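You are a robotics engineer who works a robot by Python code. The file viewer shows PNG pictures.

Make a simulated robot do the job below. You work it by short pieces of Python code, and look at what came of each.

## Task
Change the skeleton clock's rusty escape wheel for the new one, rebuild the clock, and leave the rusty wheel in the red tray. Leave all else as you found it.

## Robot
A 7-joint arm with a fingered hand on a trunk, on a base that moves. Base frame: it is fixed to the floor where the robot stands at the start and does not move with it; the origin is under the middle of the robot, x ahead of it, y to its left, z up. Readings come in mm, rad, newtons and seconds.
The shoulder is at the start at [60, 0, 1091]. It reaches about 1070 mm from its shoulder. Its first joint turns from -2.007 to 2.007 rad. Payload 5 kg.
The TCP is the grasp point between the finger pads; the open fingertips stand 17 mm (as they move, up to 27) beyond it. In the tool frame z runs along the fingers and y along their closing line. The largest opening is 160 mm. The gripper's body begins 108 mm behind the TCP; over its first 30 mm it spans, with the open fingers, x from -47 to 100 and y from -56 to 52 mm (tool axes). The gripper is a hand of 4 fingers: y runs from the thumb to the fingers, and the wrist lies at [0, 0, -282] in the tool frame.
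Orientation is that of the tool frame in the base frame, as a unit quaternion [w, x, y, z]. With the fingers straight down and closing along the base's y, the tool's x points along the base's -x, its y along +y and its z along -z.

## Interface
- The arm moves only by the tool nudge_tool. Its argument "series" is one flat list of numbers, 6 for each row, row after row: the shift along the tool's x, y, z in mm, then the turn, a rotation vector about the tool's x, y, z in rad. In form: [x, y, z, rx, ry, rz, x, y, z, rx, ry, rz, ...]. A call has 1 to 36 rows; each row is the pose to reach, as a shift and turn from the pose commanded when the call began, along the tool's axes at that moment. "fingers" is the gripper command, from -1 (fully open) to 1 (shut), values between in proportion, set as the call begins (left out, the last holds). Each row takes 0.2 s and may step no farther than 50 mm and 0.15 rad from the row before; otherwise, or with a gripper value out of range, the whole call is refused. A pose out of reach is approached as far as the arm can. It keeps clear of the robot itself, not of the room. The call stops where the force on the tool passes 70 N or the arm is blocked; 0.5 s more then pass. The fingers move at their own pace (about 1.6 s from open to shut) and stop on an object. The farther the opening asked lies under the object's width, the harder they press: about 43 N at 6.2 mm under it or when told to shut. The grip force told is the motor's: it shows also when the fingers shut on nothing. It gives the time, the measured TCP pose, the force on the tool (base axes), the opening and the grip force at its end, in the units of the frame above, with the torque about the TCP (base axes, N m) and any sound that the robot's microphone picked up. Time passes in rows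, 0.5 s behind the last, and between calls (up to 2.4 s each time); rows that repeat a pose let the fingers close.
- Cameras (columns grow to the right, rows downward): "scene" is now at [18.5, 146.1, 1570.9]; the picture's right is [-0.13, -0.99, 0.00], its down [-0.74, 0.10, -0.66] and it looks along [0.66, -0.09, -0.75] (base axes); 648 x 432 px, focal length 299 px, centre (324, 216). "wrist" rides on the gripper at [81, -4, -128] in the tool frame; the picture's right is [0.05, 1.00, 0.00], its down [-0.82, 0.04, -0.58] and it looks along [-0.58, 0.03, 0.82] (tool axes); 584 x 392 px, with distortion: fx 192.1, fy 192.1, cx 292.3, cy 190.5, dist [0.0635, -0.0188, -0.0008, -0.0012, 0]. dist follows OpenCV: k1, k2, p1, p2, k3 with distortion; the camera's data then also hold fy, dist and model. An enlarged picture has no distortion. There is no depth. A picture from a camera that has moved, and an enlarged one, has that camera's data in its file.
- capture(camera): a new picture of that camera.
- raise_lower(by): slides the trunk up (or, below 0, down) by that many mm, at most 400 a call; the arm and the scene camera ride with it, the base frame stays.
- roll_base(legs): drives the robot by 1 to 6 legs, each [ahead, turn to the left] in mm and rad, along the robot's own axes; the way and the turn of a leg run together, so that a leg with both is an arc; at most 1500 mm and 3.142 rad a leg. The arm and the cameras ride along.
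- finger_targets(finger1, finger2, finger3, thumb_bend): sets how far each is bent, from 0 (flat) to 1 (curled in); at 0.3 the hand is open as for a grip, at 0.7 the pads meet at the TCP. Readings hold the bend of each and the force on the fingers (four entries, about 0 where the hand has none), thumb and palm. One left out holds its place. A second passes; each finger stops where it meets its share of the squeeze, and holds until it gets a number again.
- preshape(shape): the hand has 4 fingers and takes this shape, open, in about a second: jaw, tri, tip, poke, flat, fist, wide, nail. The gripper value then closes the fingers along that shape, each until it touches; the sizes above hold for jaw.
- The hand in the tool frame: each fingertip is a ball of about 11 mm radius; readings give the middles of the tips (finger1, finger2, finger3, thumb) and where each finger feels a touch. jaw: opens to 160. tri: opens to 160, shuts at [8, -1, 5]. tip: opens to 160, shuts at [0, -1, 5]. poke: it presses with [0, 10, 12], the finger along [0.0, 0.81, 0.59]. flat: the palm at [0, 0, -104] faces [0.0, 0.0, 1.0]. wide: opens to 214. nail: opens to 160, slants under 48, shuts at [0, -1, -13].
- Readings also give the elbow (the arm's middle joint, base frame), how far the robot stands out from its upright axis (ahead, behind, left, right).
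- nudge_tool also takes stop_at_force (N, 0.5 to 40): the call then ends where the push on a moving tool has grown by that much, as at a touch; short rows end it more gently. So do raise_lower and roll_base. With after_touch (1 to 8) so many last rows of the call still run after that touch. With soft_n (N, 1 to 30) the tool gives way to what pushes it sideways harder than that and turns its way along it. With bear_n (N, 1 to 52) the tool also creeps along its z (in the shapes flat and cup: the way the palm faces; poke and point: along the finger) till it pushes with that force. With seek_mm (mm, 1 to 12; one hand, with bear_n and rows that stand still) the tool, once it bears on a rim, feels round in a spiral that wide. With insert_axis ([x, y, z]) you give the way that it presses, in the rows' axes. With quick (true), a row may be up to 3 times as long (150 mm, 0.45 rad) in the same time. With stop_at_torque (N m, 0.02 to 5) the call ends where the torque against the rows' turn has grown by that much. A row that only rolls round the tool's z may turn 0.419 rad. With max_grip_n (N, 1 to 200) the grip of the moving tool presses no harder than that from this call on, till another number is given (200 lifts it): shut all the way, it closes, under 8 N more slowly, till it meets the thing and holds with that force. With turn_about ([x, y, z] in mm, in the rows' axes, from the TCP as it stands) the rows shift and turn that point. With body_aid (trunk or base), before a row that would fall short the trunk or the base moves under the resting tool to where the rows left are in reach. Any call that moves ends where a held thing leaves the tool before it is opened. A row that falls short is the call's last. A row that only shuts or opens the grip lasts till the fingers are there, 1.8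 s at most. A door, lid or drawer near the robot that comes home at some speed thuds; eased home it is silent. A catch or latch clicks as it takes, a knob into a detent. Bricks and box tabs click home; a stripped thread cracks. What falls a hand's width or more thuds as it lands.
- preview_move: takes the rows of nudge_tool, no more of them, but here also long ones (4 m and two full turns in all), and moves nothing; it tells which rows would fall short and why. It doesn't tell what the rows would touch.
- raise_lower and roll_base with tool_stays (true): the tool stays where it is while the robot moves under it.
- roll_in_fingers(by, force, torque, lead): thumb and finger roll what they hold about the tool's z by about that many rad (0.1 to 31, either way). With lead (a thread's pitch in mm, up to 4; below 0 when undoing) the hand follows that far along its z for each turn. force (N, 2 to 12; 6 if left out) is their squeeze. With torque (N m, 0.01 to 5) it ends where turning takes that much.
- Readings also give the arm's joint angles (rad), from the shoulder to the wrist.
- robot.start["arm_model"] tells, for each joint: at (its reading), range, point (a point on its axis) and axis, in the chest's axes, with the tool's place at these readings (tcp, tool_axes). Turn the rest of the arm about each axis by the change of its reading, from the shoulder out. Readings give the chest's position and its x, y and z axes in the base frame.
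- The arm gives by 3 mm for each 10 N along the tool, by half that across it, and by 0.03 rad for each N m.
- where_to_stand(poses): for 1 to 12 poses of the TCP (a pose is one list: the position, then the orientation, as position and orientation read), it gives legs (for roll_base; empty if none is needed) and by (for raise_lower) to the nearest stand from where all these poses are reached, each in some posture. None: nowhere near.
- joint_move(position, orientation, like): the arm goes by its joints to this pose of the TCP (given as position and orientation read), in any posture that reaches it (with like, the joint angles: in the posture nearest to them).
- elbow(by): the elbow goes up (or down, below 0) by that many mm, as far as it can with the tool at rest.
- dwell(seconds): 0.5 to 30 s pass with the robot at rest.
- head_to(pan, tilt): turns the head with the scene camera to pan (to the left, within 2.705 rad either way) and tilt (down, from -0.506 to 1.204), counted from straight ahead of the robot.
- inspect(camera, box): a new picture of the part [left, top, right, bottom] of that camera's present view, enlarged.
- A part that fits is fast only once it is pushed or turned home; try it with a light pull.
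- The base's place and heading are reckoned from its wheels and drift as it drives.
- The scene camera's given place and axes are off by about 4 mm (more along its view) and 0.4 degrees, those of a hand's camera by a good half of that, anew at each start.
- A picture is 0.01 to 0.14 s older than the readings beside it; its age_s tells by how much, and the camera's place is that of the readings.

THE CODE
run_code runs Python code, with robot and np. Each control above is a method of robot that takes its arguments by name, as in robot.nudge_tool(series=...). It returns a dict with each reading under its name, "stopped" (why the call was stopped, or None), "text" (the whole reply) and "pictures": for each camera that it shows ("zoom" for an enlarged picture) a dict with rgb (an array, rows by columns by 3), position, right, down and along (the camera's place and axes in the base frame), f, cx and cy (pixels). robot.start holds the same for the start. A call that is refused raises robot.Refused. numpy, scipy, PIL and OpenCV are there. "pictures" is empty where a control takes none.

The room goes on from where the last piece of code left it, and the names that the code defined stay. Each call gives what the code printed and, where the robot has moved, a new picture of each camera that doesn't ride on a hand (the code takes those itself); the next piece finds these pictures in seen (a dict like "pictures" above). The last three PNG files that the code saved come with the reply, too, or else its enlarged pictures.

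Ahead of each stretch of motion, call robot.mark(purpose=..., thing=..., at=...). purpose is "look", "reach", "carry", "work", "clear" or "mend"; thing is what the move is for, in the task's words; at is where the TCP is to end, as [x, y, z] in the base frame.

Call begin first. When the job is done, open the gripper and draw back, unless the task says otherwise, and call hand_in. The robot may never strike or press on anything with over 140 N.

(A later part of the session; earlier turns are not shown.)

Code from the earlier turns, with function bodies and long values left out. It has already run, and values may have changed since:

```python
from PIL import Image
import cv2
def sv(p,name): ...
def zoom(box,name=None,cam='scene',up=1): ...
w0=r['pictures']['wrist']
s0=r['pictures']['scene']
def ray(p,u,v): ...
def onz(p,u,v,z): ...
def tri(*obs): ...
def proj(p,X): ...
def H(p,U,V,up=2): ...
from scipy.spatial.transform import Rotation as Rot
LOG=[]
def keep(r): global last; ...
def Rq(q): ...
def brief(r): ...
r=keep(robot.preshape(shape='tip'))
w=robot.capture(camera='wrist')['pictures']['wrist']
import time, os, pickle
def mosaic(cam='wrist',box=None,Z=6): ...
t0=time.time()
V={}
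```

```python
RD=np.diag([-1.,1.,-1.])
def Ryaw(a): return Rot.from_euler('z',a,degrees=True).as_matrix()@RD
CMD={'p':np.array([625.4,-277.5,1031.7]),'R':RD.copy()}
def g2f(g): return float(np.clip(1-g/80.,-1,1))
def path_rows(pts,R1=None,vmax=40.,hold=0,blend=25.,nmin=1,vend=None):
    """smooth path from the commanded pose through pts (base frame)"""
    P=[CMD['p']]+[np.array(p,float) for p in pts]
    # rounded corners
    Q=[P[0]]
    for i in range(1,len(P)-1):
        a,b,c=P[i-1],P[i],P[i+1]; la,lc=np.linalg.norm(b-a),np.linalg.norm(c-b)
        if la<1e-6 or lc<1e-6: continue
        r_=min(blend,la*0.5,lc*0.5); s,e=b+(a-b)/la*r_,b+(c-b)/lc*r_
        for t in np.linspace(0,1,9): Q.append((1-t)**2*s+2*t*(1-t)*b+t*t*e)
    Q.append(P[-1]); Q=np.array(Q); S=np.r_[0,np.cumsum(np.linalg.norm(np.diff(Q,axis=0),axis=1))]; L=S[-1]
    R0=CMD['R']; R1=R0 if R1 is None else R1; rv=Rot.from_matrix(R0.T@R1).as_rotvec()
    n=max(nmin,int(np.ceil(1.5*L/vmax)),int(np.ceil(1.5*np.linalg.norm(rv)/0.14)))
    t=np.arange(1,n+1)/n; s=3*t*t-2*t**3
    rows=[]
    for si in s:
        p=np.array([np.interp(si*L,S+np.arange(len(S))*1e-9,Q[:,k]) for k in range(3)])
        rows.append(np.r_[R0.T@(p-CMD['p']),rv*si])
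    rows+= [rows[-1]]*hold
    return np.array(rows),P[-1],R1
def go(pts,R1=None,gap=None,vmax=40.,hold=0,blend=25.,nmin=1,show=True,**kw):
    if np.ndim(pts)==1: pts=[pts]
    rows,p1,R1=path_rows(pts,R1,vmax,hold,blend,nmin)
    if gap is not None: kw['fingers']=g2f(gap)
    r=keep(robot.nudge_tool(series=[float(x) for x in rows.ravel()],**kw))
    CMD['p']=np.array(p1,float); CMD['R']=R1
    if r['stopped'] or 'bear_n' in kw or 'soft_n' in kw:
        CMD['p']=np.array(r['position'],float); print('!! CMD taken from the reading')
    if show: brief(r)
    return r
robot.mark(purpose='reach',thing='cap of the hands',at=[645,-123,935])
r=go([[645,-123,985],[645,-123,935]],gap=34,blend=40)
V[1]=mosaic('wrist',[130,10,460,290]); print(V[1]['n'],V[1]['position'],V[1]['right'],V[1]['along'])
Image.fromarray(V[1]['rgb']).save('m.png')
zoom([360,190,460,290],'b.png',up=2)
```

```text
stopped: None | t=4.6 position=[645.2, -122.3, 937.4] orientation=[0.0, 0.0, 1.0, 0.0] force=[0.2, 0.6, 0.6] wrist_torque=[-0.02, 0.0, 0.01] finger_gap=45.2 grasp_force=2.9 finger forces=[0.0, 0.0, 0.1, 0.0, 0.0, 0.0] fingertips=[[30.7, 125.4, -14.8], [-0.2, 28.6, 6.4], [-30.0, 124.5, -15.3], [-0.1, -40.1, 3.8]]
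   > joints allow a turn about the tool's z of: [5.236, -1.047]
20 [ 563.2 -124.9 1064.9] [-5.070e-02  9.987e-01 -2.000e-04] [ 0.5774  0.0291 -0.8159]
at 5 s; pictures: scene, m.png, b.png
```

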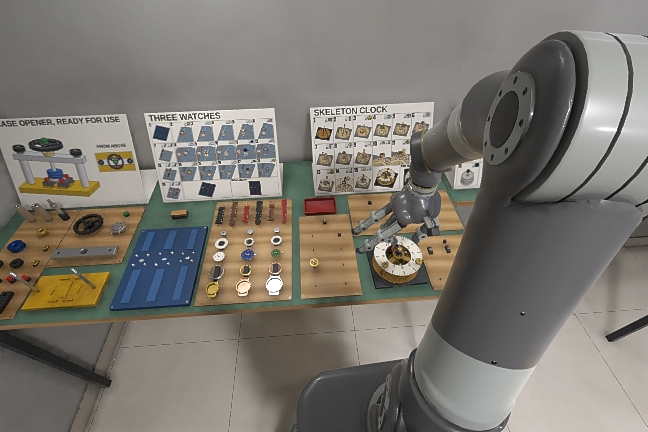

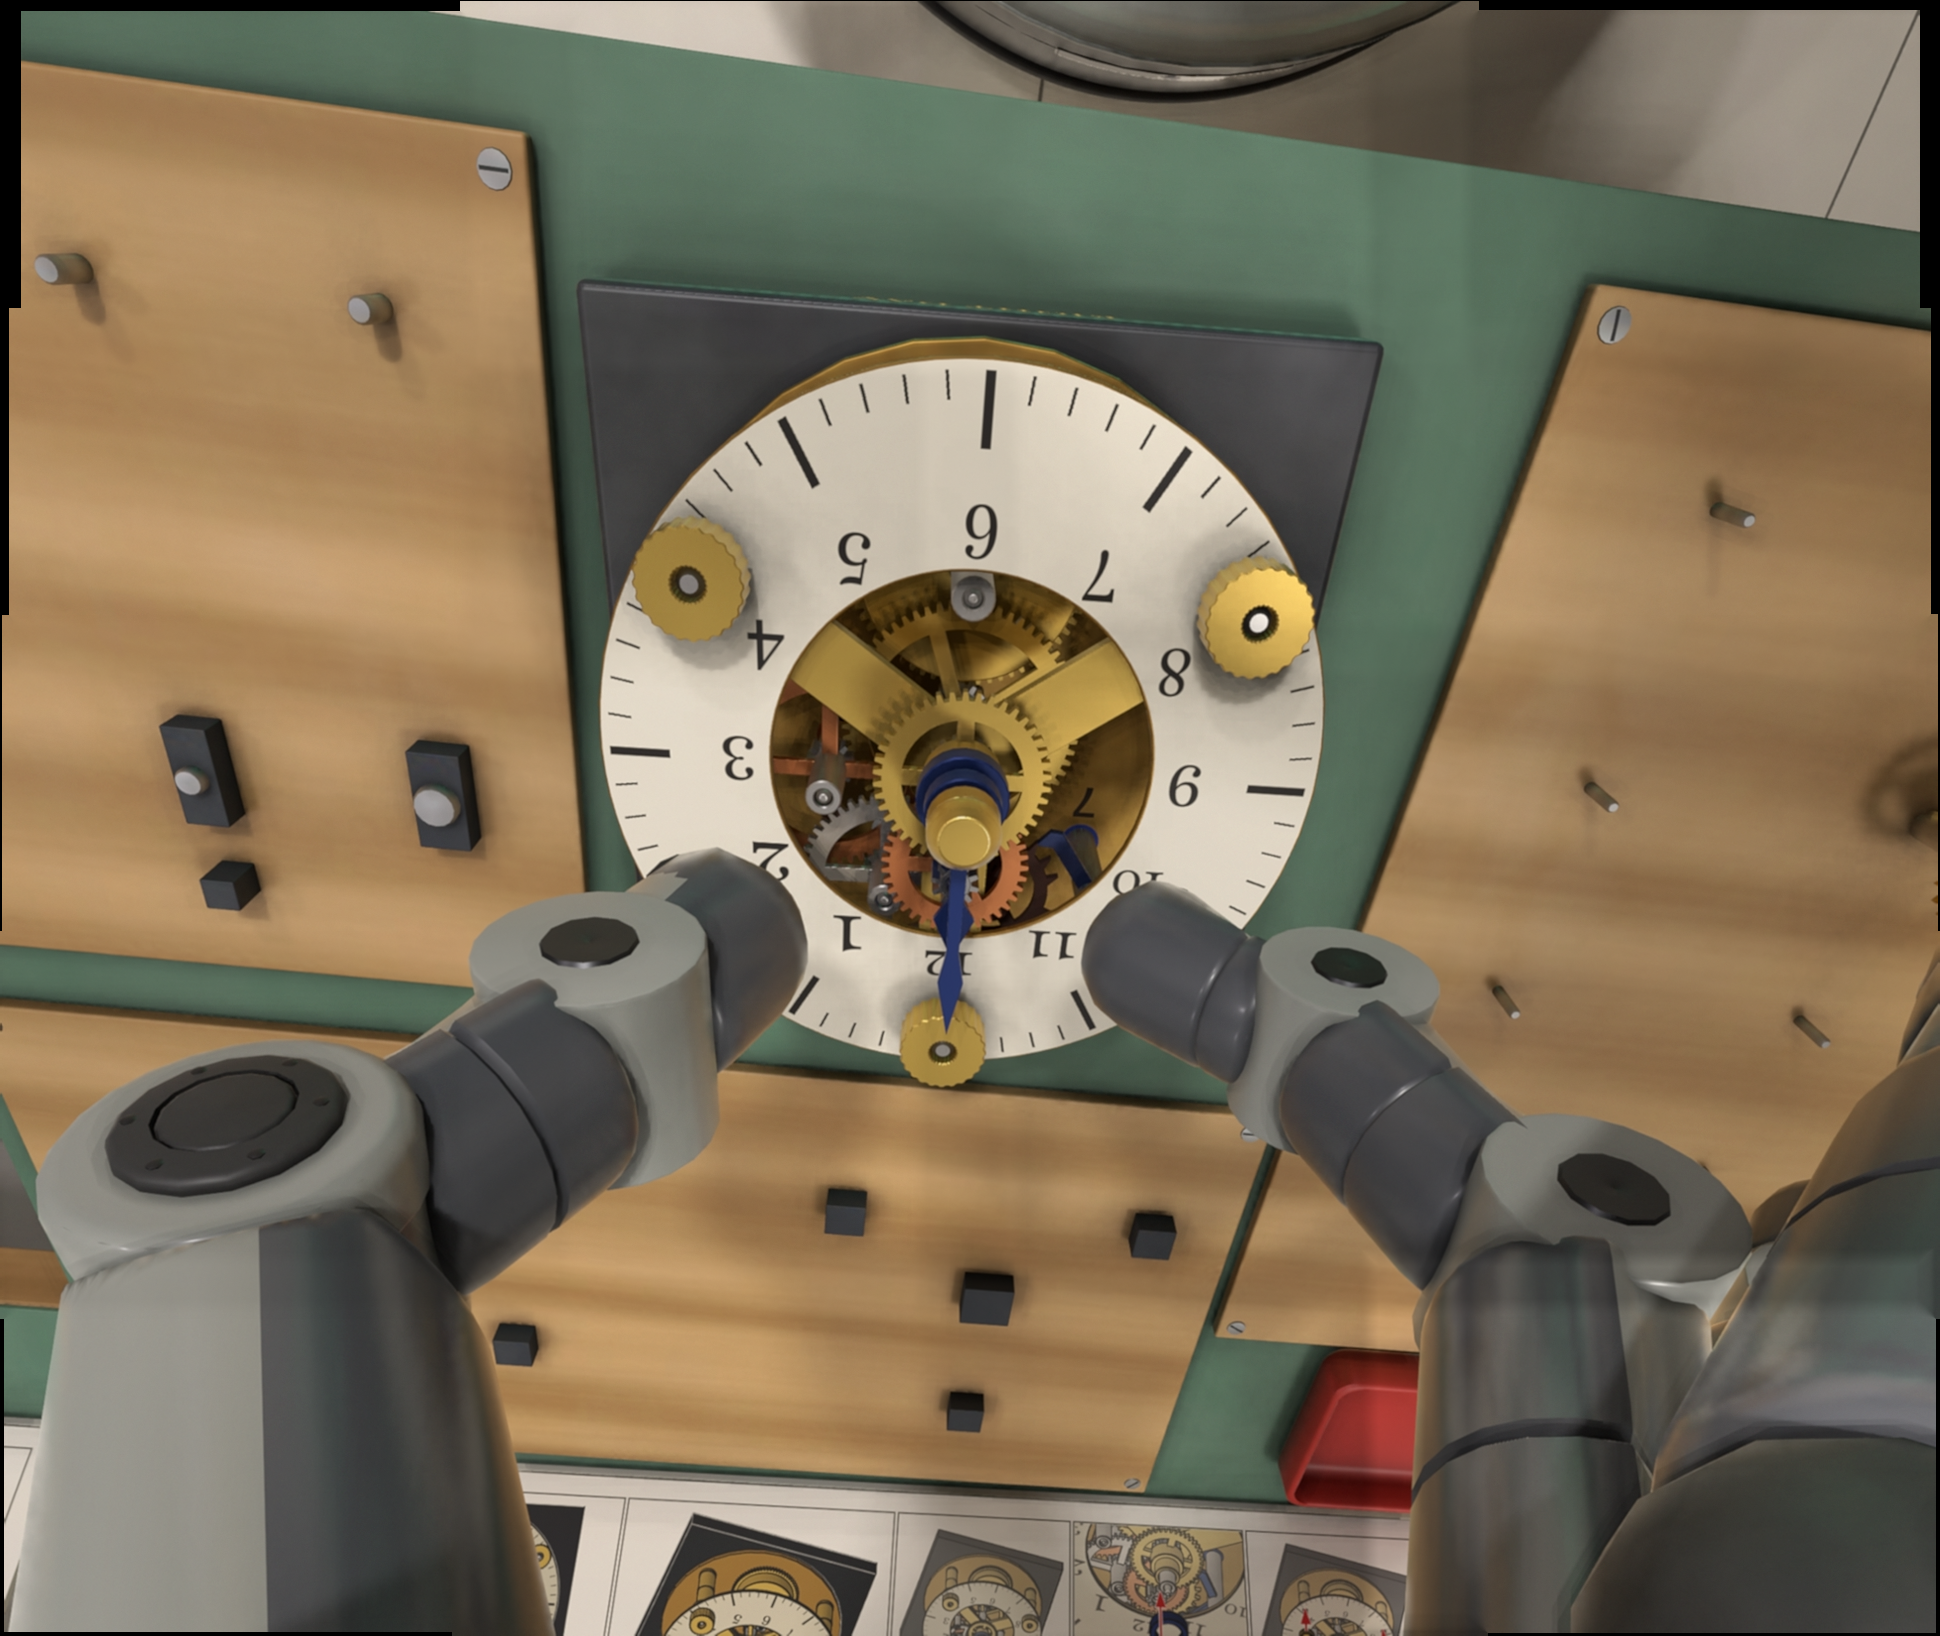

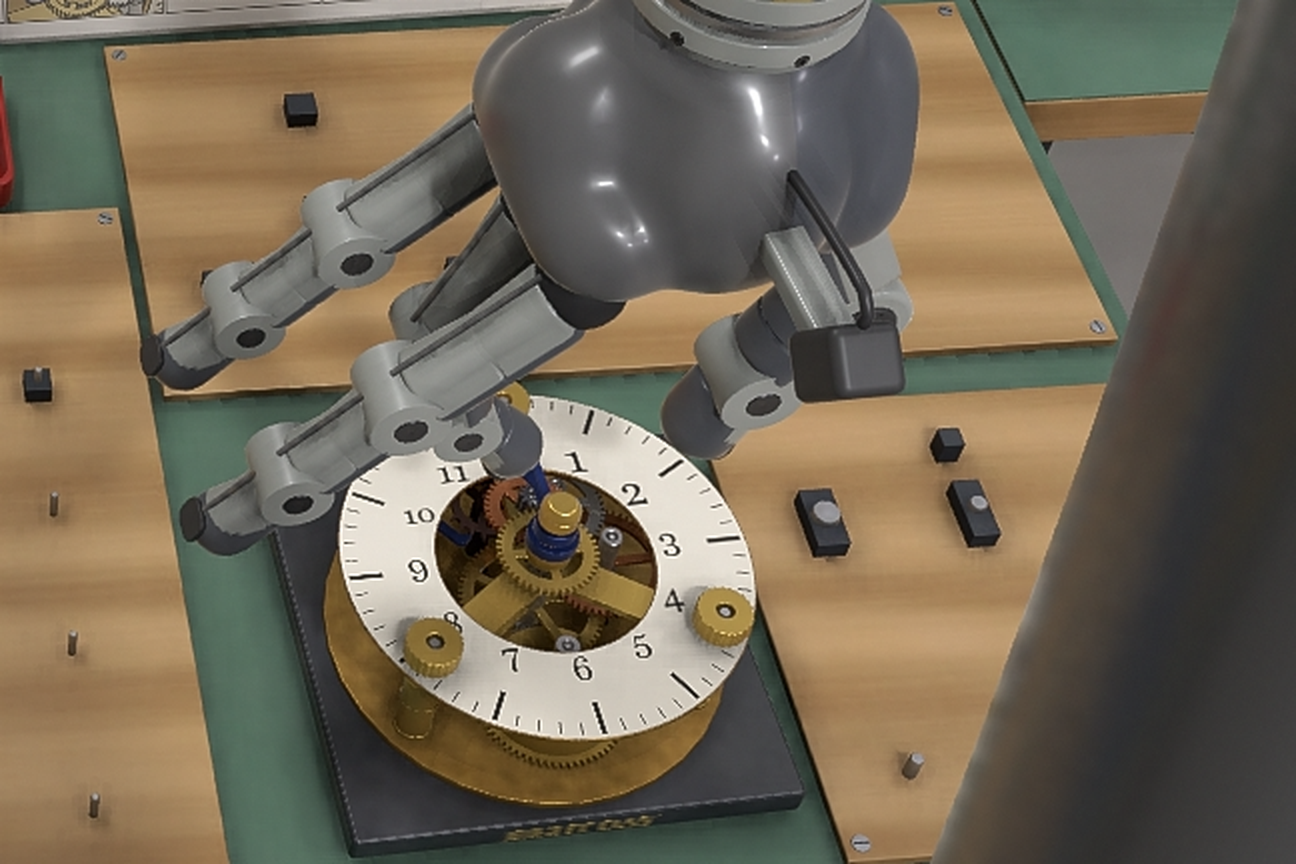

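View /workdir/runs/start0/m.png

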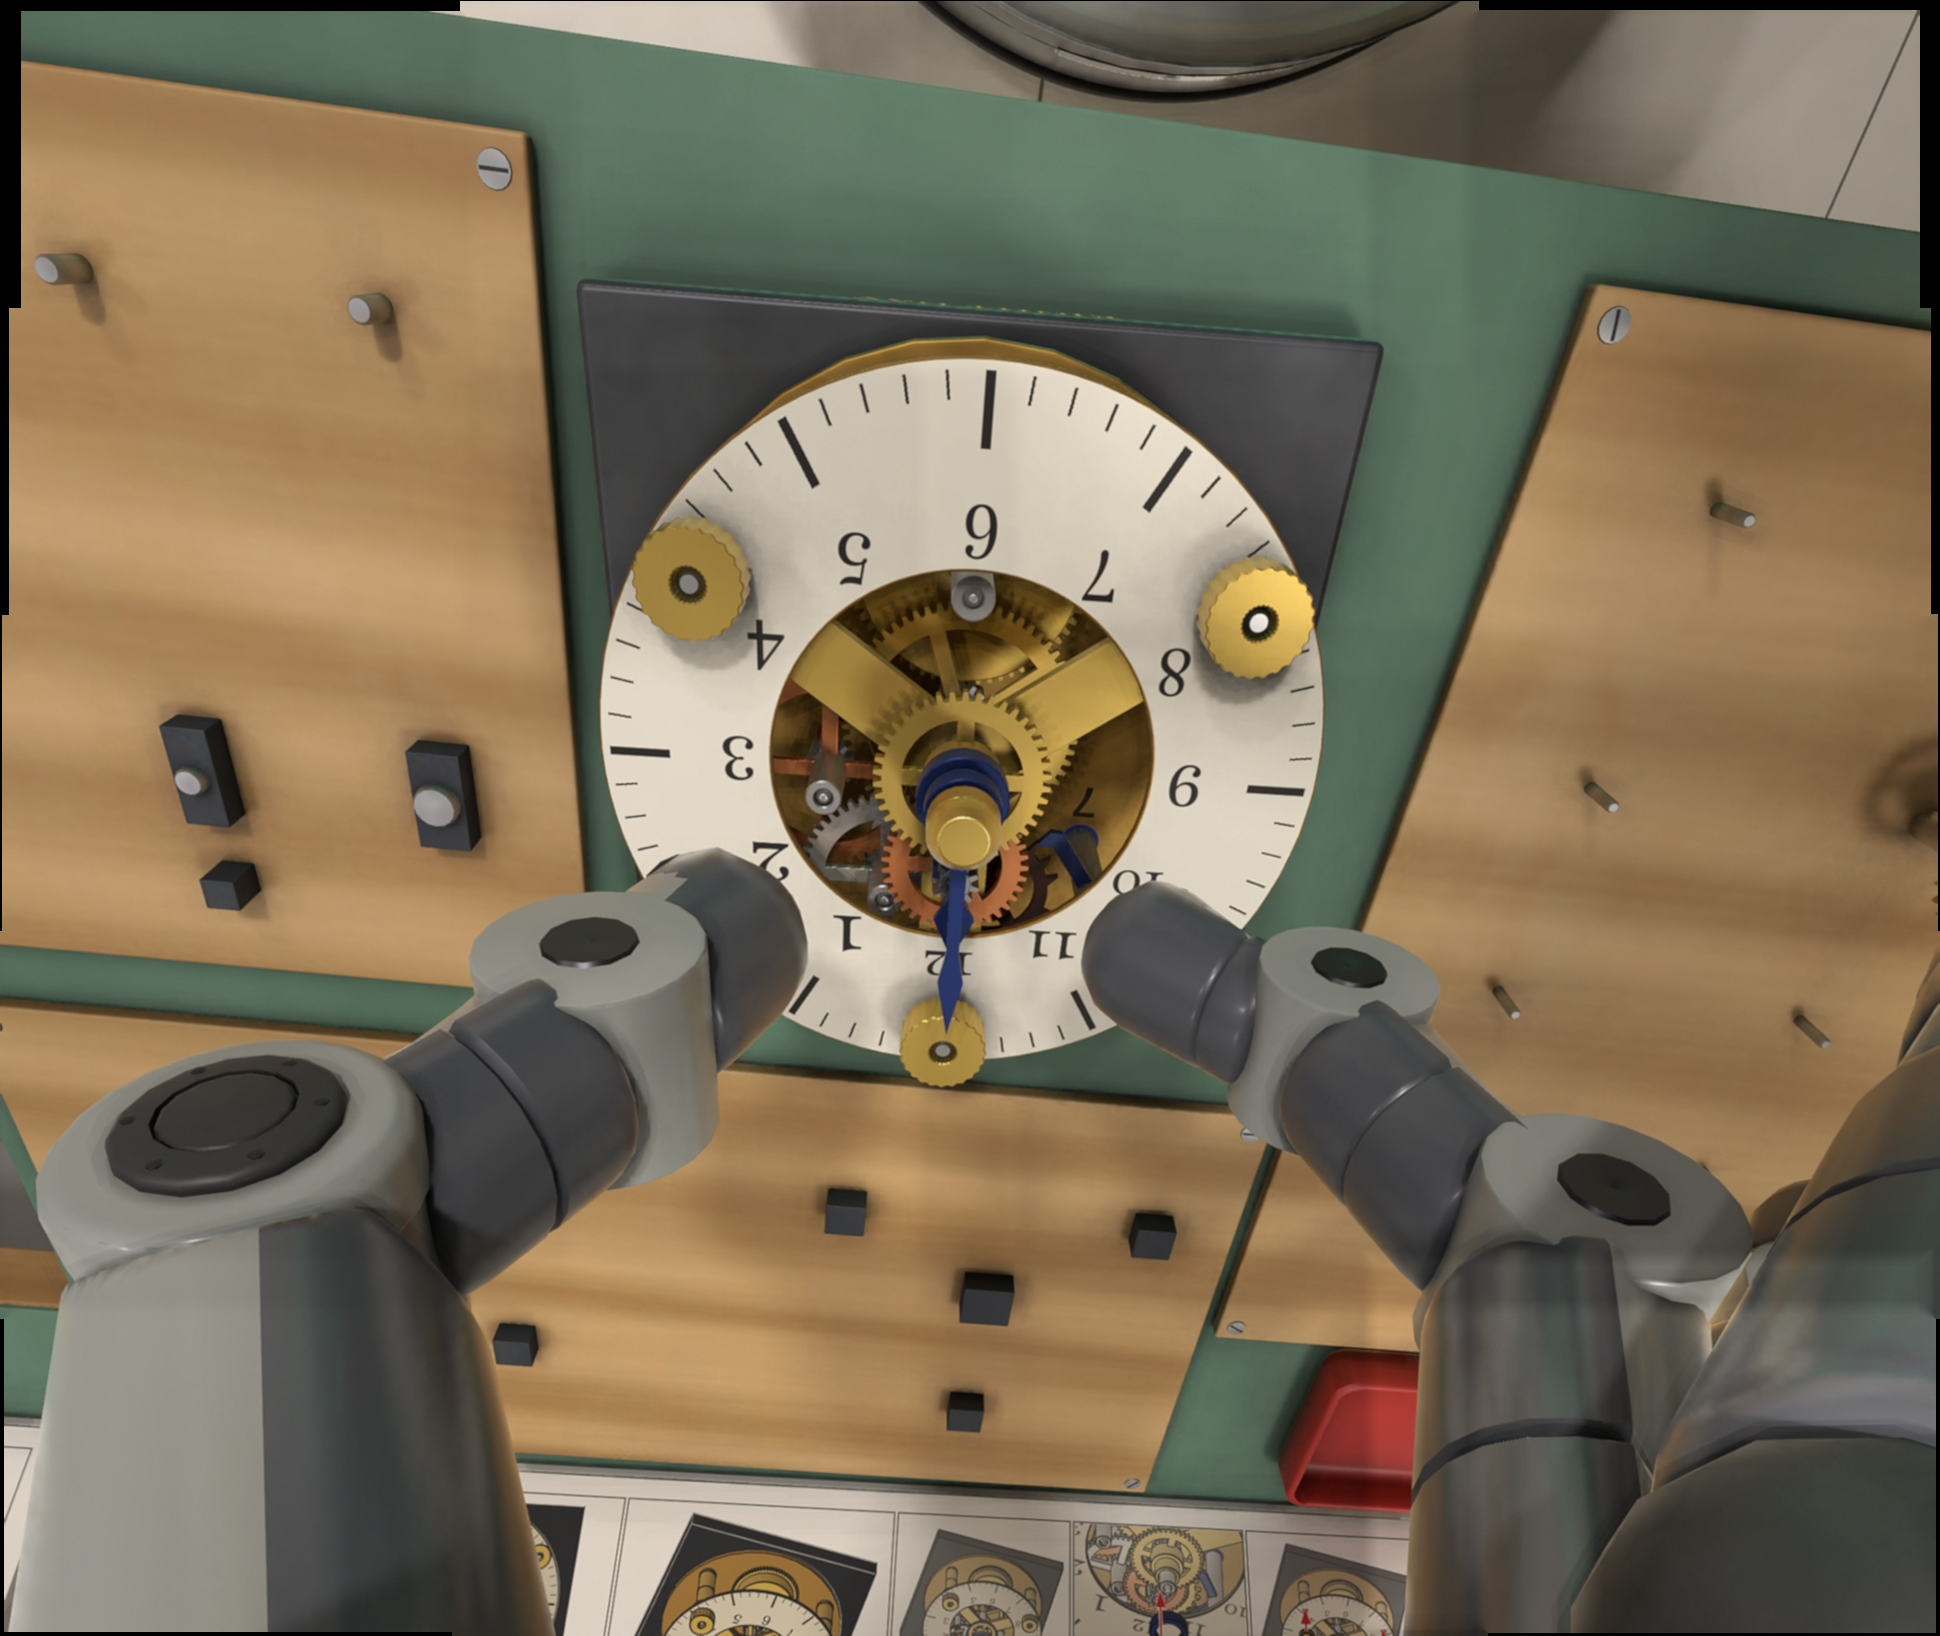

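```python
from scipy.optimize import least_squares
V['s1']=mosaic('scene',[290,170,480,305])
OBS={}
OBS[0]=dict(sA_FR=(206,189),sA_FL=(818,272),sA_BR=(235,810),sA_BL=(695,857),sB_FR=(239,892),sB_BR=(255,1234),sB_BL=(1029,1291),sC_FR=(1572,376),sC_FL=(2091,446),sC_BR=(1144,1151),
 pinN3=(296,314),pinN2=(508,341),pinN1=(714,369),minpeg=(479,703),hourpeg=(654,721),stud4=(995,560),stud8=(1369,585),stud12=(1064,893),cap=(1171,733),barrel=(1150,569),arb3=(1005,709),arb4=(1026,784),
 pinR4=(1655,512),pinL4=(1931,547),pinR3=(1526,720),pinR2=(1424,881),t6i=(1203,469),t6o=(1216,421),t3i=(920,677),t3o=(880,675),t9i=(1316,703),t9o=(1355,704),t5i=(1078,493),t5o=(1070,451),t7i=(1297,508),t7o=(1333,472),t1i=(970,843),t1o=(946,866))
OBS[1]=dict(sA_FL=(494,168),sC_FR=(1615,325),sB_BL=(1132,1483),sC_BR=(1236,1328),pinN2=(46,268),pinN1=(361,310),minpeg=(188,782),hourpeg=(433,807),stud4=(689,584),stud8=(1259,623),stud12=(943,1051),cap=(963,840),
 barrel=(973,598),arb3=(823,797),arb4=(884,901),pinR4=(1749,520),pinR3=(1613,807),pinR2=(1515,1015),pinL2=(1826,1044),t6i=(986,448),t6o=(991,371),t3i=(670,753),t3o=(611,750),t9i=(1247,790),t9o=(1304,792),t5i=(815,486),t5o=(782,419),t7i=(1147,509),t7o=(1189,449),t1i=(815,978),t1o=(793,1011))
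OBS['s0']=dict(sA_FL=(868,707),sA_BL=(766,412),sA_BR=(1055,394),sB_FR=(1033,348),sB_FL=(393,386),sB_BL=(354,159),sC_FR=(420,737),sC_FL=(79,761),sC_BR=(343,272),sC_BL=(66,288),
 stud4=(774,545),stud8=(572,567),stud12=(620,399),cap=(660,471),barrel=(665,569),arb3=(695,494),hourpeg=(844,476),minpeg=(951,469),pinN1=(907,647),pinN2=(1020,640),pinR4=(336,675),pinL4=(153,687),pinR3=(321,563),pinR2=(308,466),pinL2=(141,475),pinL1=(136,393))
def sheet(v,names,name='a.png',half=14,up=6,pts=None):
    tiles=[]
    for n in names:
        u,w_=(pts or OBS[v])[n]; M=np.array([[up,0,up*(half-u+0.5)-0.5],[0,up,up*(half-w_+0.5)-0.5]])
        t=cv2.warpAffine(V[v]['rgb'],M,(2*half*up,2*half*up),flags=cv2.INTER_CUBIC).copy()
        c=half*up; cv2.drawMarker(t,(c,c),(255,0,0),cv2.MARKER_CROSS,14,1); cv2.putText(t,n,(2,12),0,0.45,(0,255,255),1); tiles.append(t)
    k=8
    while len(tiles)%k: tiles.append(tiles[0]*0)
    Image.fromarray(np.vstack([np.hstack(tiles[i:i+k]) for i in range(0,len(tiles),k)])).save(name)
sheet(0,list(OBS[0]),'a.png',16,5); sheet(1,list(OBS[1]),'b.png',20,4); sheet('s0',list(OBS['s0']),'c.png',10,8)
print(V['s0']['position'],V['s1']['position'],V['s0']['along'],V['s1']['along'])
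```

```text
[ 201.2  146.8 1570.9] [ 201.2  147.  1570.9] [ 0.6554 -0.0866 -0.7503] [ 0.6554 -0.0866 -0.7503]
at 5 s; pictures: a.png, b.png, c.png
```

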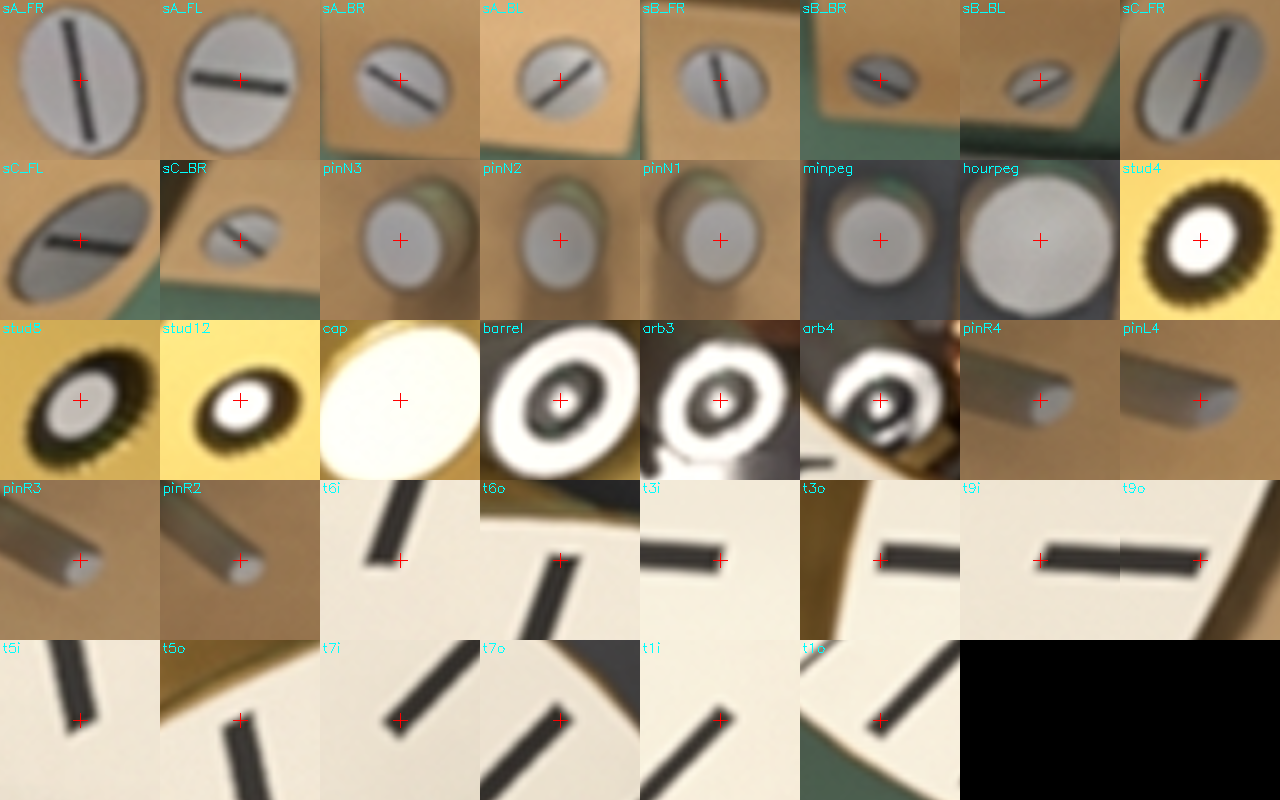

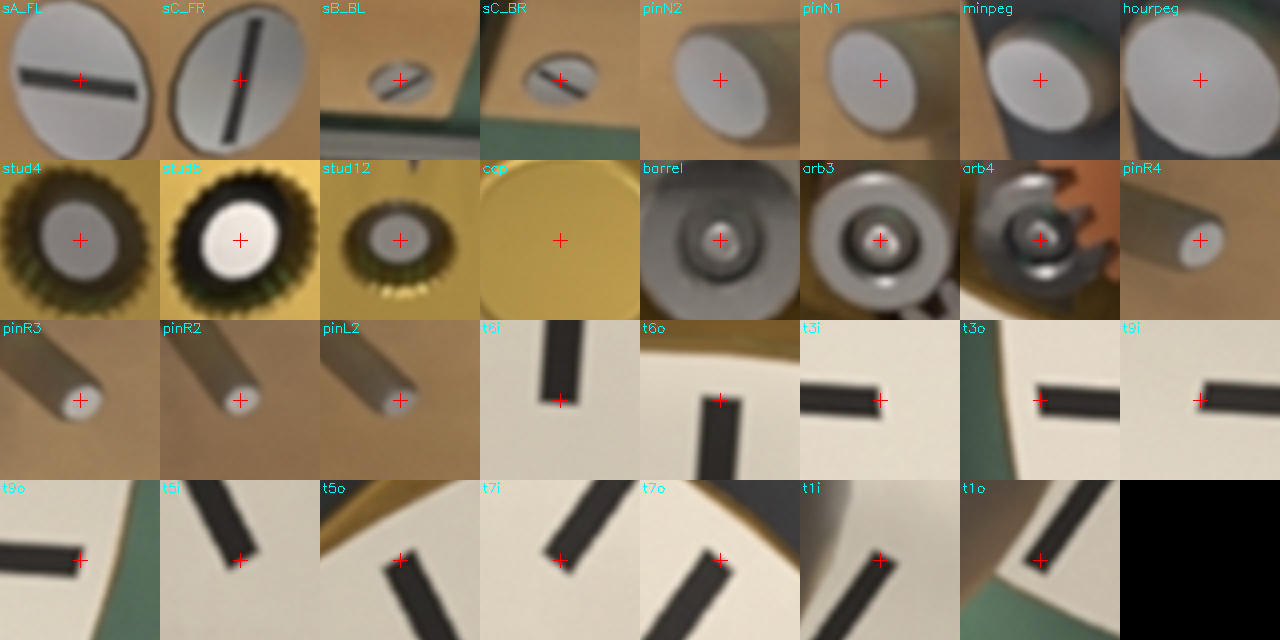

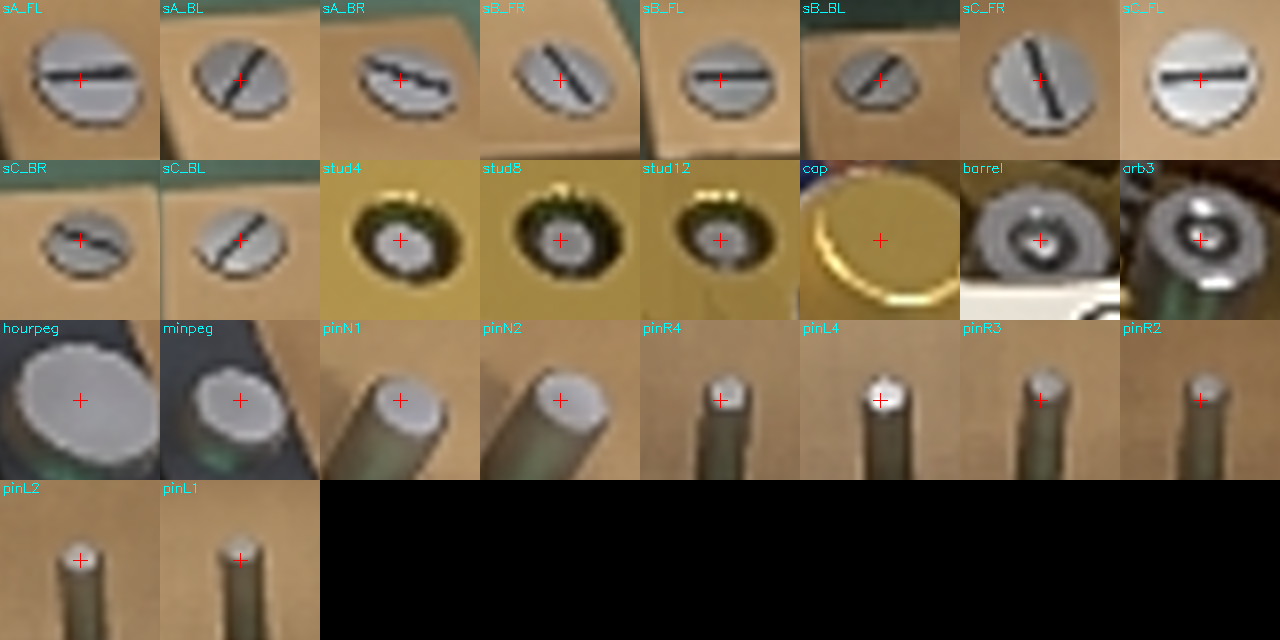

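```python
def adj(v,up,d):
    for k,(a,b) in d.items(): OBS[v][k]=(OBS[v][k][0]+a/up,OBS[v][k][1]+b/up)
adj(0,5,dict(sA_FR=(0,2),sA_FL=(-1,3),sA_BR=(2,8),sA_BL=(3,4),sB_FR=(3,6),sB_BR=(2,3),sB_BL=(0,6),sC_FR=(5,0),sC_FL=(5,5),sC_BR=(2,0),pinN3=(3,4),pinN2=(-1,6),pinN1=(1,0),minpeg=(0,1),hourpeg=(0,5),stud4=(2,0),stud8=(0,4),stud12=(2,5),barrel=(3,0),pinR4=(10,3),pinL4=(12,4),pinR3=(4,8),pinR2=(5,10),t6i=(-20,5),t6o=(4,-4),t3i=(3,-1),t3o=(0,-3),t9i=(3,-3),t9o=(2,2),t5i=(1,5),t5o=(0,-2),t7i=(-7,8),t7o=(5,-8),t1i=(5,-7),t1o=(-5,12)))
adj(1,4,dict(sA_FL=(-1,3),sC_FR=(2,1),sB_BL=(2,3),sC_BR=(1,2),pinN2=(1,5),pinN1=(-6,2),minpeg=(-2,4),hourpeg=(3,2),stud12=(0,-1),pinR4=(1,5),pinR3=(2,3),pinR2=(1,1),pinL2=(0,2),t6i=(-1,3),t6o=(2,-2),t3i=(1,2),t3o=(-1,1),t9i=(1,-4),t9o=(1,2),t5i=(3,2),t5o=(0,-1),t7i=(-3,3),t7o=(0,0),t1i=(5,-1),t1o=(-7,8)))
adj('s0',8,dict(sA_FL=(9,-5),sA_BL=(3,-2),sA_BR=(9,-3),sB_FR=(7,-5),sB_FL=(11,-4),sB_BL=(-2,-2),sC_FR=(5,-1),sC_FL=(4,-4),sC_BR=(7,1),sC_BL=(2,1),stud4=(4,6),stud8=(6,1),stud12=(3,1),cap=(9,-4),barrel=(2,2),arb3=(7,-4),hourpeg=(11,2),minpeg=(1,4),pinN1=(9,4),pinN2=(11,0),pinR4=(7,-8),pinL4=(5,-4),pinR3=(7,-14),pinR2=(6,-11),pinL2=(0,-3),pinL1=(0,-11)))
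def camR(p):
    M=np.c_[p['right'],p['down'],p['along']]; U,_,Vt=np.linalg.svd(M); return U@Vt
def mkcam(v,Rm,pos):
    d={k:V[v][k] for k in ('f','cx','cy','rgb')}; d.update(right=Rm[:,0],down=Rm[:,1],along=Rm[:,2],position=pos); return d
PT={}; MNT={'wrist':np.zeros(6),'scene':np.zeros(6)}; DV={}; C={}
def corr(v,m,dv):
    R0=camR(V[v]); Rm=Rot.from_rotvec(dv[3:]*1e-3).as_matrix()@R0@Rot.from_rotvec(m[3:]*1e-3).as_matrix()
    return Rm,V[v]['position']+R0@m[:3]+dv[:3]
LEVEL=[['sA_FR','sA_FL','sA_BR','sA_BL','sB_FR','sB_BR','sB_BL','sB_FL','sC_FR','sC_FL','sC_BR','sC_BL'],['t6i','t6o','t3i','t3o','t9i','t9o','t5i','t5o','t7i','t7o','t1i','t1o'],['stud4','stud8','stud12'],['pinN1','pinN2','pinN3'],['pinR4','pinR3','pinR2','pinL4','pinL2','pinL1']]
def BA(sp=0.5,sr=1.0,verbose=True):
    from scipy.sparse import lil_matrix
    vs=list(OBS); names=sorted({k for v in vs for k in OBS[v]})
    for n in names:
        if n not in PT:
            o=[(C.get(v,V[v]),*OBS[v][n]) for v in vs if n in OBS[v]]
            PT[n]=tri(*o)[0] if len(o)>1 else onz(*o[0],815)
    ix={n:i for i,n in enumerate(names)}; nv=len(vs)
    x0=np.r_[MNT['wrist'],MNT['scene'],np.ravel([DV.get(v,np.zeros(6)) for v in vs]),np.ravel([PT[n] for n in names])]
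    idx={v:[ix[n] for n in OBS[v]] for v in vs}; uv={v:np.array([OBS[v][n] for n in OBS[v]],float) for v in vs}
    P0=np.array([PT[n] for n in names])
    def res(x,det=False):
        P=x[12+6*nv:].reshape(-1,3); out=[]; D={}
        for i,v in enumerate(vs):
            m=x[:6] if V[v]['cam']=='wrist' else x[6:12]; dv=x[12+6*i:18+6*i]
            Rm,pos=corr(v,m,dv); Xc=(P[idx[v]]-pos)@Rm
            e=np.c_[V[v]['cx']+V[v]['f']*Xc[:,0]/Xc[:,2],V[v]['cy']+V[v]['f']*Xc[:,1]/Xc[:,2]]-uv[v]
            D[v]=e; out+=[e.ravel()/0.6,dv[:3]/sp,dv[3:]/sr]
        out+=[x[:3]/2.5,x[3:6]/4,x[6:9]/4,x[9:12]/7]
        for g in LEVEL:
            z=np.array([P[ix[n],2] for n in g if n in ix]); out.append((z-z.mean())/0.05)
        out.append(((P-P0)/100).ravel())
        return D if det else np.concatenate(out)
    s=least_squares(res,x0,loss='soft_l1',f_scale=2.0,x_scale='jac'); x=s.x
    MNT['wrist']=x[:6]; MNT['scene']=x[6:12]
    for i,v in enumerate(vs):
        DV[v]=x[12+6*i:18+6*i]; C[v]=mkcam(v,*corr(v,MNT[V[v]['cam']],DV[v]))
    for n in names: PT[n]=x[12+6*nv:].reshape(-1,3)[ix[n]]
    if verbose:
        print({k:m.round(2) for k,m in MNT.items()}); D=res(x,True)
        for v in vs:
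            e=np.linalg.norm(D[v],axis=1); print(v,'rms',np.sqrt((e**2).mean()).round(2),'dv',DV[v].round(2),[(n,round(float(a),1)) for n,a in zip(OBS[v],e) if a>1.5])
BA()
for n in PT: print(n,PT[n].round(2))
```

```text
{'wrist': array([-1.28,  0.63,  0.17,  1.24,  4.75, -0.69]), 'scene': array([-2.94,  1.9 , -1.22, -2.58, -2.81,  2.22])}
0 rms 0.28 dv [-0.21  0.32  0.22  0.13 -0.03 -0.12] []
1 rms 0.24 dv [ 0.24 -0.38 -0.21  0.05  0.12  0.3 ] []
s0 rms 0.3 dv [-0.03  0.05 -0.    0.08  0.04  0.  ] []
arb3 [ 656.83 -146.61  849.4 ]
arb4 [ 679.12 -134.07  849.61]
barrel [ 617.4  -119.32  849.5 ]
cap [ 647.34 -119.66  886.64]
hourpeg [ 679.5  -240.14  813.88]
minpeg [ 676.29 -295.03  814.04]
pinL1 [781.37 112.97 814.53]
pinL2 [727.83 116.11 814.53]
pinL4 [607.81 122.97 814.52]
pinN1 [ 581.72 -234.36  812.58]
pinN2 [ 578.41 -289.38  812.58]
pinN3 [ 575.22 -344.24  812.58]
pinR2 [722.87  30.14 814.53]
pinR3 [664.75  33.58 814.53]
pinR4 [602.8   37.15 814.53]
sA_BL [ 732.05 -219.11  803.16]
sA_BR [ 722.73 -377.06  803.16]
sA_FL [ 559.14 -208.98  803.16]
sA_FR [ 549.85 -366.8   803.16]
sB_BL [948.32 -36.5  803.16]
sB_BR [ 927.75 -389.25  803.16]
sB_FL [775.63 -26.26 803.16]
sB_FR [ 754.57 -378.88  803.16]
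sC_BL [868.75 143.73 803.16]
sC_BR [859.52 -14.12 803.16]
sC_FL [581.03 160.85 803.16]
sC_FR [571.7    2.87 803.16]
stud12 [ 705.7  -120.32  865.65]
stud4 [ 613.65 -166.75  865.65]
stud8 [614.82 -71.62 865.64]
t1i [ 695.17 -147.9   855.64]
t1o [ 704.43 -153.4   855.65]
t3i [ 646.94 -174.64  855.64]
t3o [ 646.88 -185.73  855.64]
t5i [ 599.51 -146.66  855.64]
t5o [ 589.9  -151.89  855.65]
t6i [ 592.46 -118.96  855.64]
t6o [ 581.43 -118.85  855.64]
t7i [600.11 -91.48 855.65]
t7o [590.73 -85.92 855.64]
t9i [648.22 -64.6  855.65]
t9o [648.31 -53.54 855.64]
at 5 s; pictures: none, as the robot has not moved
```

```python
CC=np.array([647.55,-119.63])
def projN(c,X):
    X=np.atleast_2d(np.array(X,float))-c['position']; z=X@c['along']
    return np.c_[c['cx']+c['f']*(X@c['right'])/z,c['cy']+c['f']*(X@c['down'])/z]
def circ(x,y,z,r,n=72):
    a=np.linspace(0,2*np.pi,n+1); return np.c_[x+r*np.cos(a),y+r*np.sin(a),np.full(n+1,z)]
COL=[(255,0,0),(0,255,0),(0,255,255),(255,0,255),(255,255,255),(255,128,0)]
def crop(c,X,mm,size=640,curves=(),pts=(),gamma=1.0,dots=True):
    """picture of the camera c turned to look at X (no skew), mm wide"""
    X=np.array(X,float); d=X-c['position']; L=np.linalg.norm(d); a=d/L
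    rt=np.cross([0,0,1.],a); rt=-rt/np.linalg.norm(rt); dn=np.cross(a,rt)
    n=dict(position=c['position'],right=rt,down=dn,along=a,f=size*L/mm,cx=size/2,cy=size/2)
    u,v=np.meshgrid(np.arange(size)+.5,np.arange(size)+.5)
    D=a+((u-n['cx'])/n['f'])[...,None]*rt+((v-n['cy'])/n['f'])[...,None]*dn
    uv=projN(c,D.reshape(-1,3)+c['position']).reshape(size,size,2).astype(np.float32)-.5
    im=cv2.remap(c['rgb'],uv[...,0],uv[...,1],cv2.INTER_CUBIC)
    if gamma!=1: im=(255*(im/255.)**gamma).astype(np.uint8)
    n['rgb']=im.copy()
    for i,cu in enumerate(curves):
        q=projN(n,cu)-.5
        if dots:
            for p_ in q: cv2.circle(im,tuple(int(round(t*16)) for t in p_),12,COL[i%6],-1,cv2.LINE_AA,4)
        else: cv2.polylines(im,[(q*16).round().astype(np.int32)],False,COL[i%6],1,cv2.LINE_AA,4)
    for i,p_ in enumerate(pts): cv2.drawMarker(im,tuple(int(round(t)) for t in projN(n,p_)[0]-.5),COL[i%6],cv2.MARKER_CROSS,12,1)
    n['im']=im; return n
def show(ims,name='a.png'):
    ims=[i['im'] if isinstance(i,dict) else i for i in ims]; Image.fromarray(np.hstack(ims)).save(name)
K=[crop(C[v],[*CC,872],50,640,gamma=0.7) for v in (0,1,'s0')]; show(K)
```

```text
at 5 s; pictures: a.png
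```

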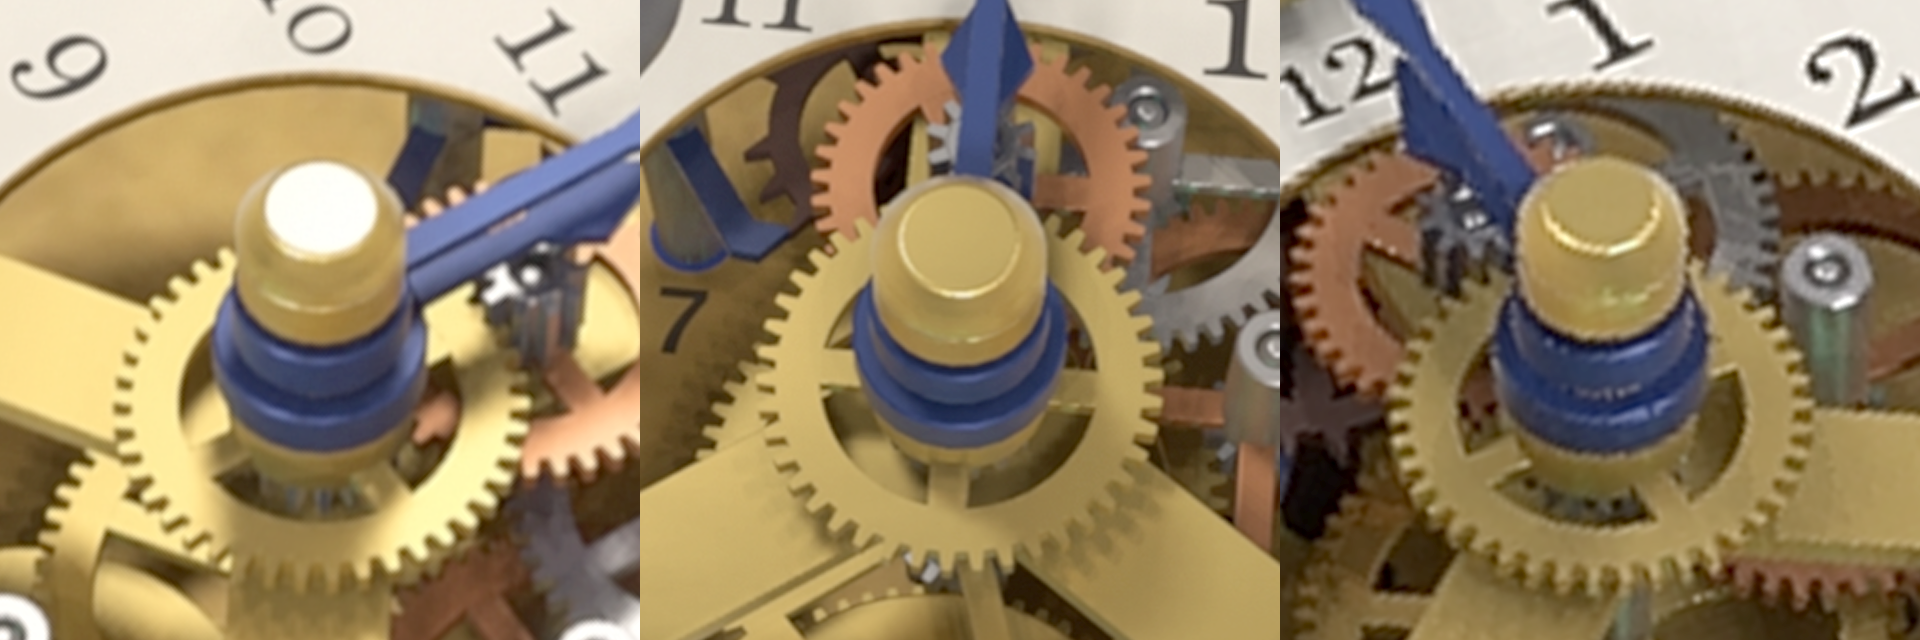

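```python
from scipy.optimize import brentq
def zlow(k,xy,r,v): return brentq(lambda z: projN(k,circ(*xy,z,r))[:,1].max()-v,780,960)
def zhigh(k,xy,r,v): return brentq(lambda z: projN(k,circ(*xy,z,r))[:,1].min()-v,780,960)
for nm,r_,vs in [('cap shoulder',6.5,(310,335,303)),('cap bottom',6.5,(347,367,340)),('min ring bottom',7.1,(394,405,393)),('hour ring top',8.3,(420,425,418)),('hour ring bottom',8.3,(452,447,456)),('pipe bottom',7,(492,470,497))]:
    print(nm,[round(zlow(k,CC,r_,v),1) for k,v in zip(K,vs)])
cur=[circ(*CC,886.64,4.2),circ(*CC,878.6,6.5),circ(*CC,873.2,7.1),circ(*CC,873.2,8.3),circ(*CC,868.2,8.3),circ(*CC,860.5,17)]
show([crop(C[v],[*CC,872],44,640,cur,gamma=0.7) for v in (0,1,'s0')])
```

```text
cap shoulder [883.1, 884.2, 882.9]
cap bottom [878.1, 878.1, 878.1]
min ring bottom [872.4, 871.9, 872.0]
hour ring top [870.5, 870.7, 870.4]
hour ring bottom [865.8, 865.9, 865.3]
pipe bottom [857.7, 857.2, 858.1]
at 5 s; pictures: a.png
```

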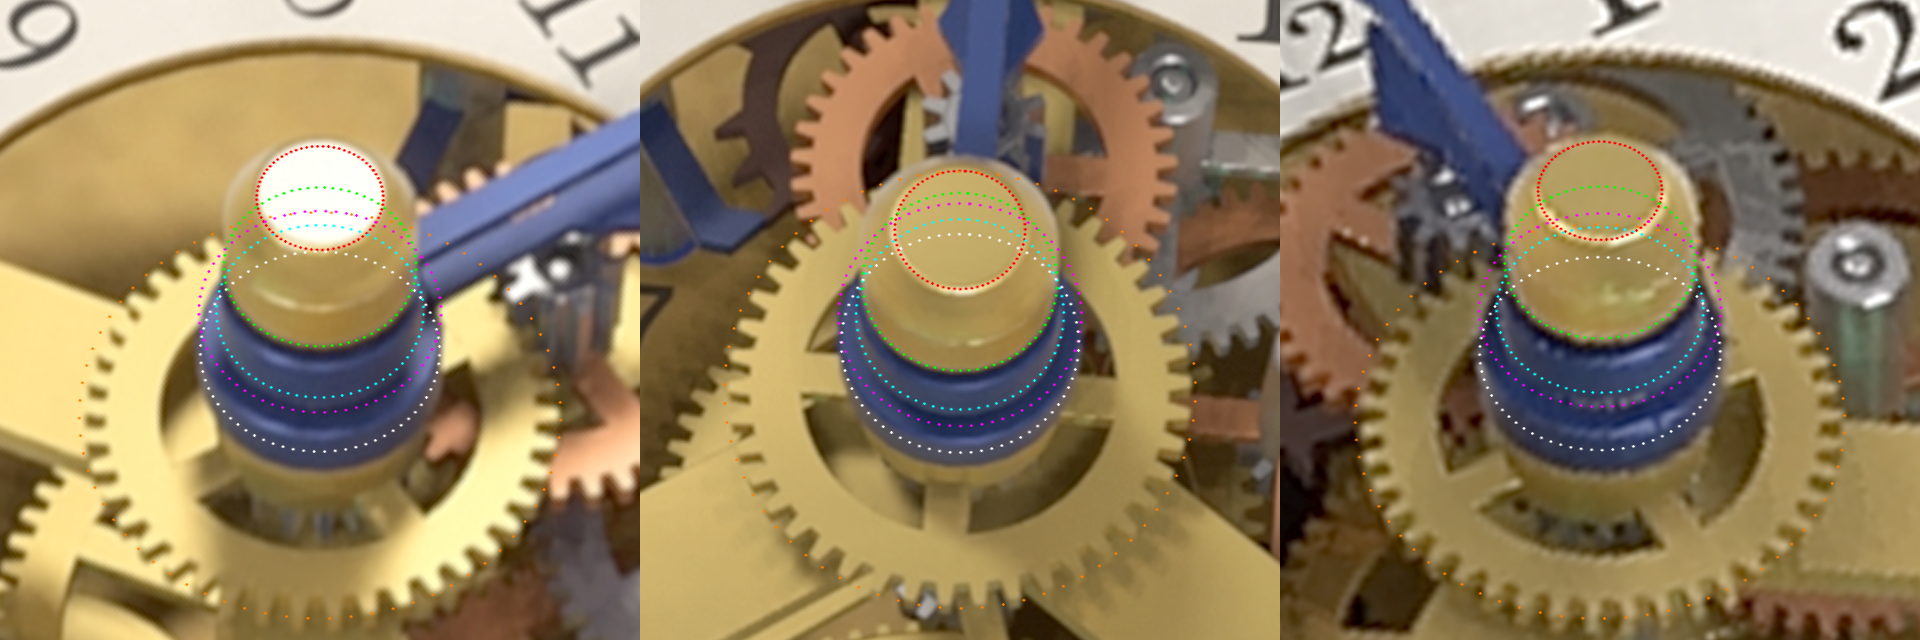

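```python
r=robot.capture(camera='wrist'); print({k:v for k,v in r.items() if k!='pictures'})
r=robot.preview_move(series=[0,0,50,0,0,0]); print({k:v for k,v in r.items() if k!='pictures'})
# nominal mount from the given camera places
Rs=[];ts=[]
for p,rd in ((w0,robot.start),(V[0],V[0]['read']),(V[1],V[1]['read'])):
    Rt=Rq(rd['orientation']); Rs.append(Rt.T@camR(p)); ts.append(Rt.T@(np.array(p['position'])-rd['position'])); print(ts[-1].round(2),Rot.from_matrix(Rs[-1]).as_rotvec().round(4))
tcp=np.array([644.6,-121.7,936.8])
show([crop(C[1],tcp,110,900),crop(C['s0']|{'rgb':V['s1']['rgb']},tcp,110,900)])
```

```text
{'stopped': None, 'text': 'taken', 'taken': ''}
{'stopped': None, 'text': 'every row is in reach\nfingertips at the last pose, as now bent (base frame): [[615.0, 2.0, 900.0], [645.0, -97.0, 880.0], [675.0, 2.0, 900.0], [645.0, -155.0, 882.0]]', 'every row is in reach': '', 'fingertips at the last pose, as now bent (base frame)': [[615.0, 2.0, 900.0], [645.0, -97.0, 880.0], [675.0, 2.0, 900.0], [645.0, -155.0, 882.0]]}
[  79.85   -3.5  -127.46] [-0.4915 -0.4634  1.4675]
[  80.34   -3.   -128.36] [-0.4907 -0.4644  1.4681]
[  82.    -2.6 -127.5] [-0.4914 -0.4674  1.4676]
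at 5 s; pictures: scene, a.png
```

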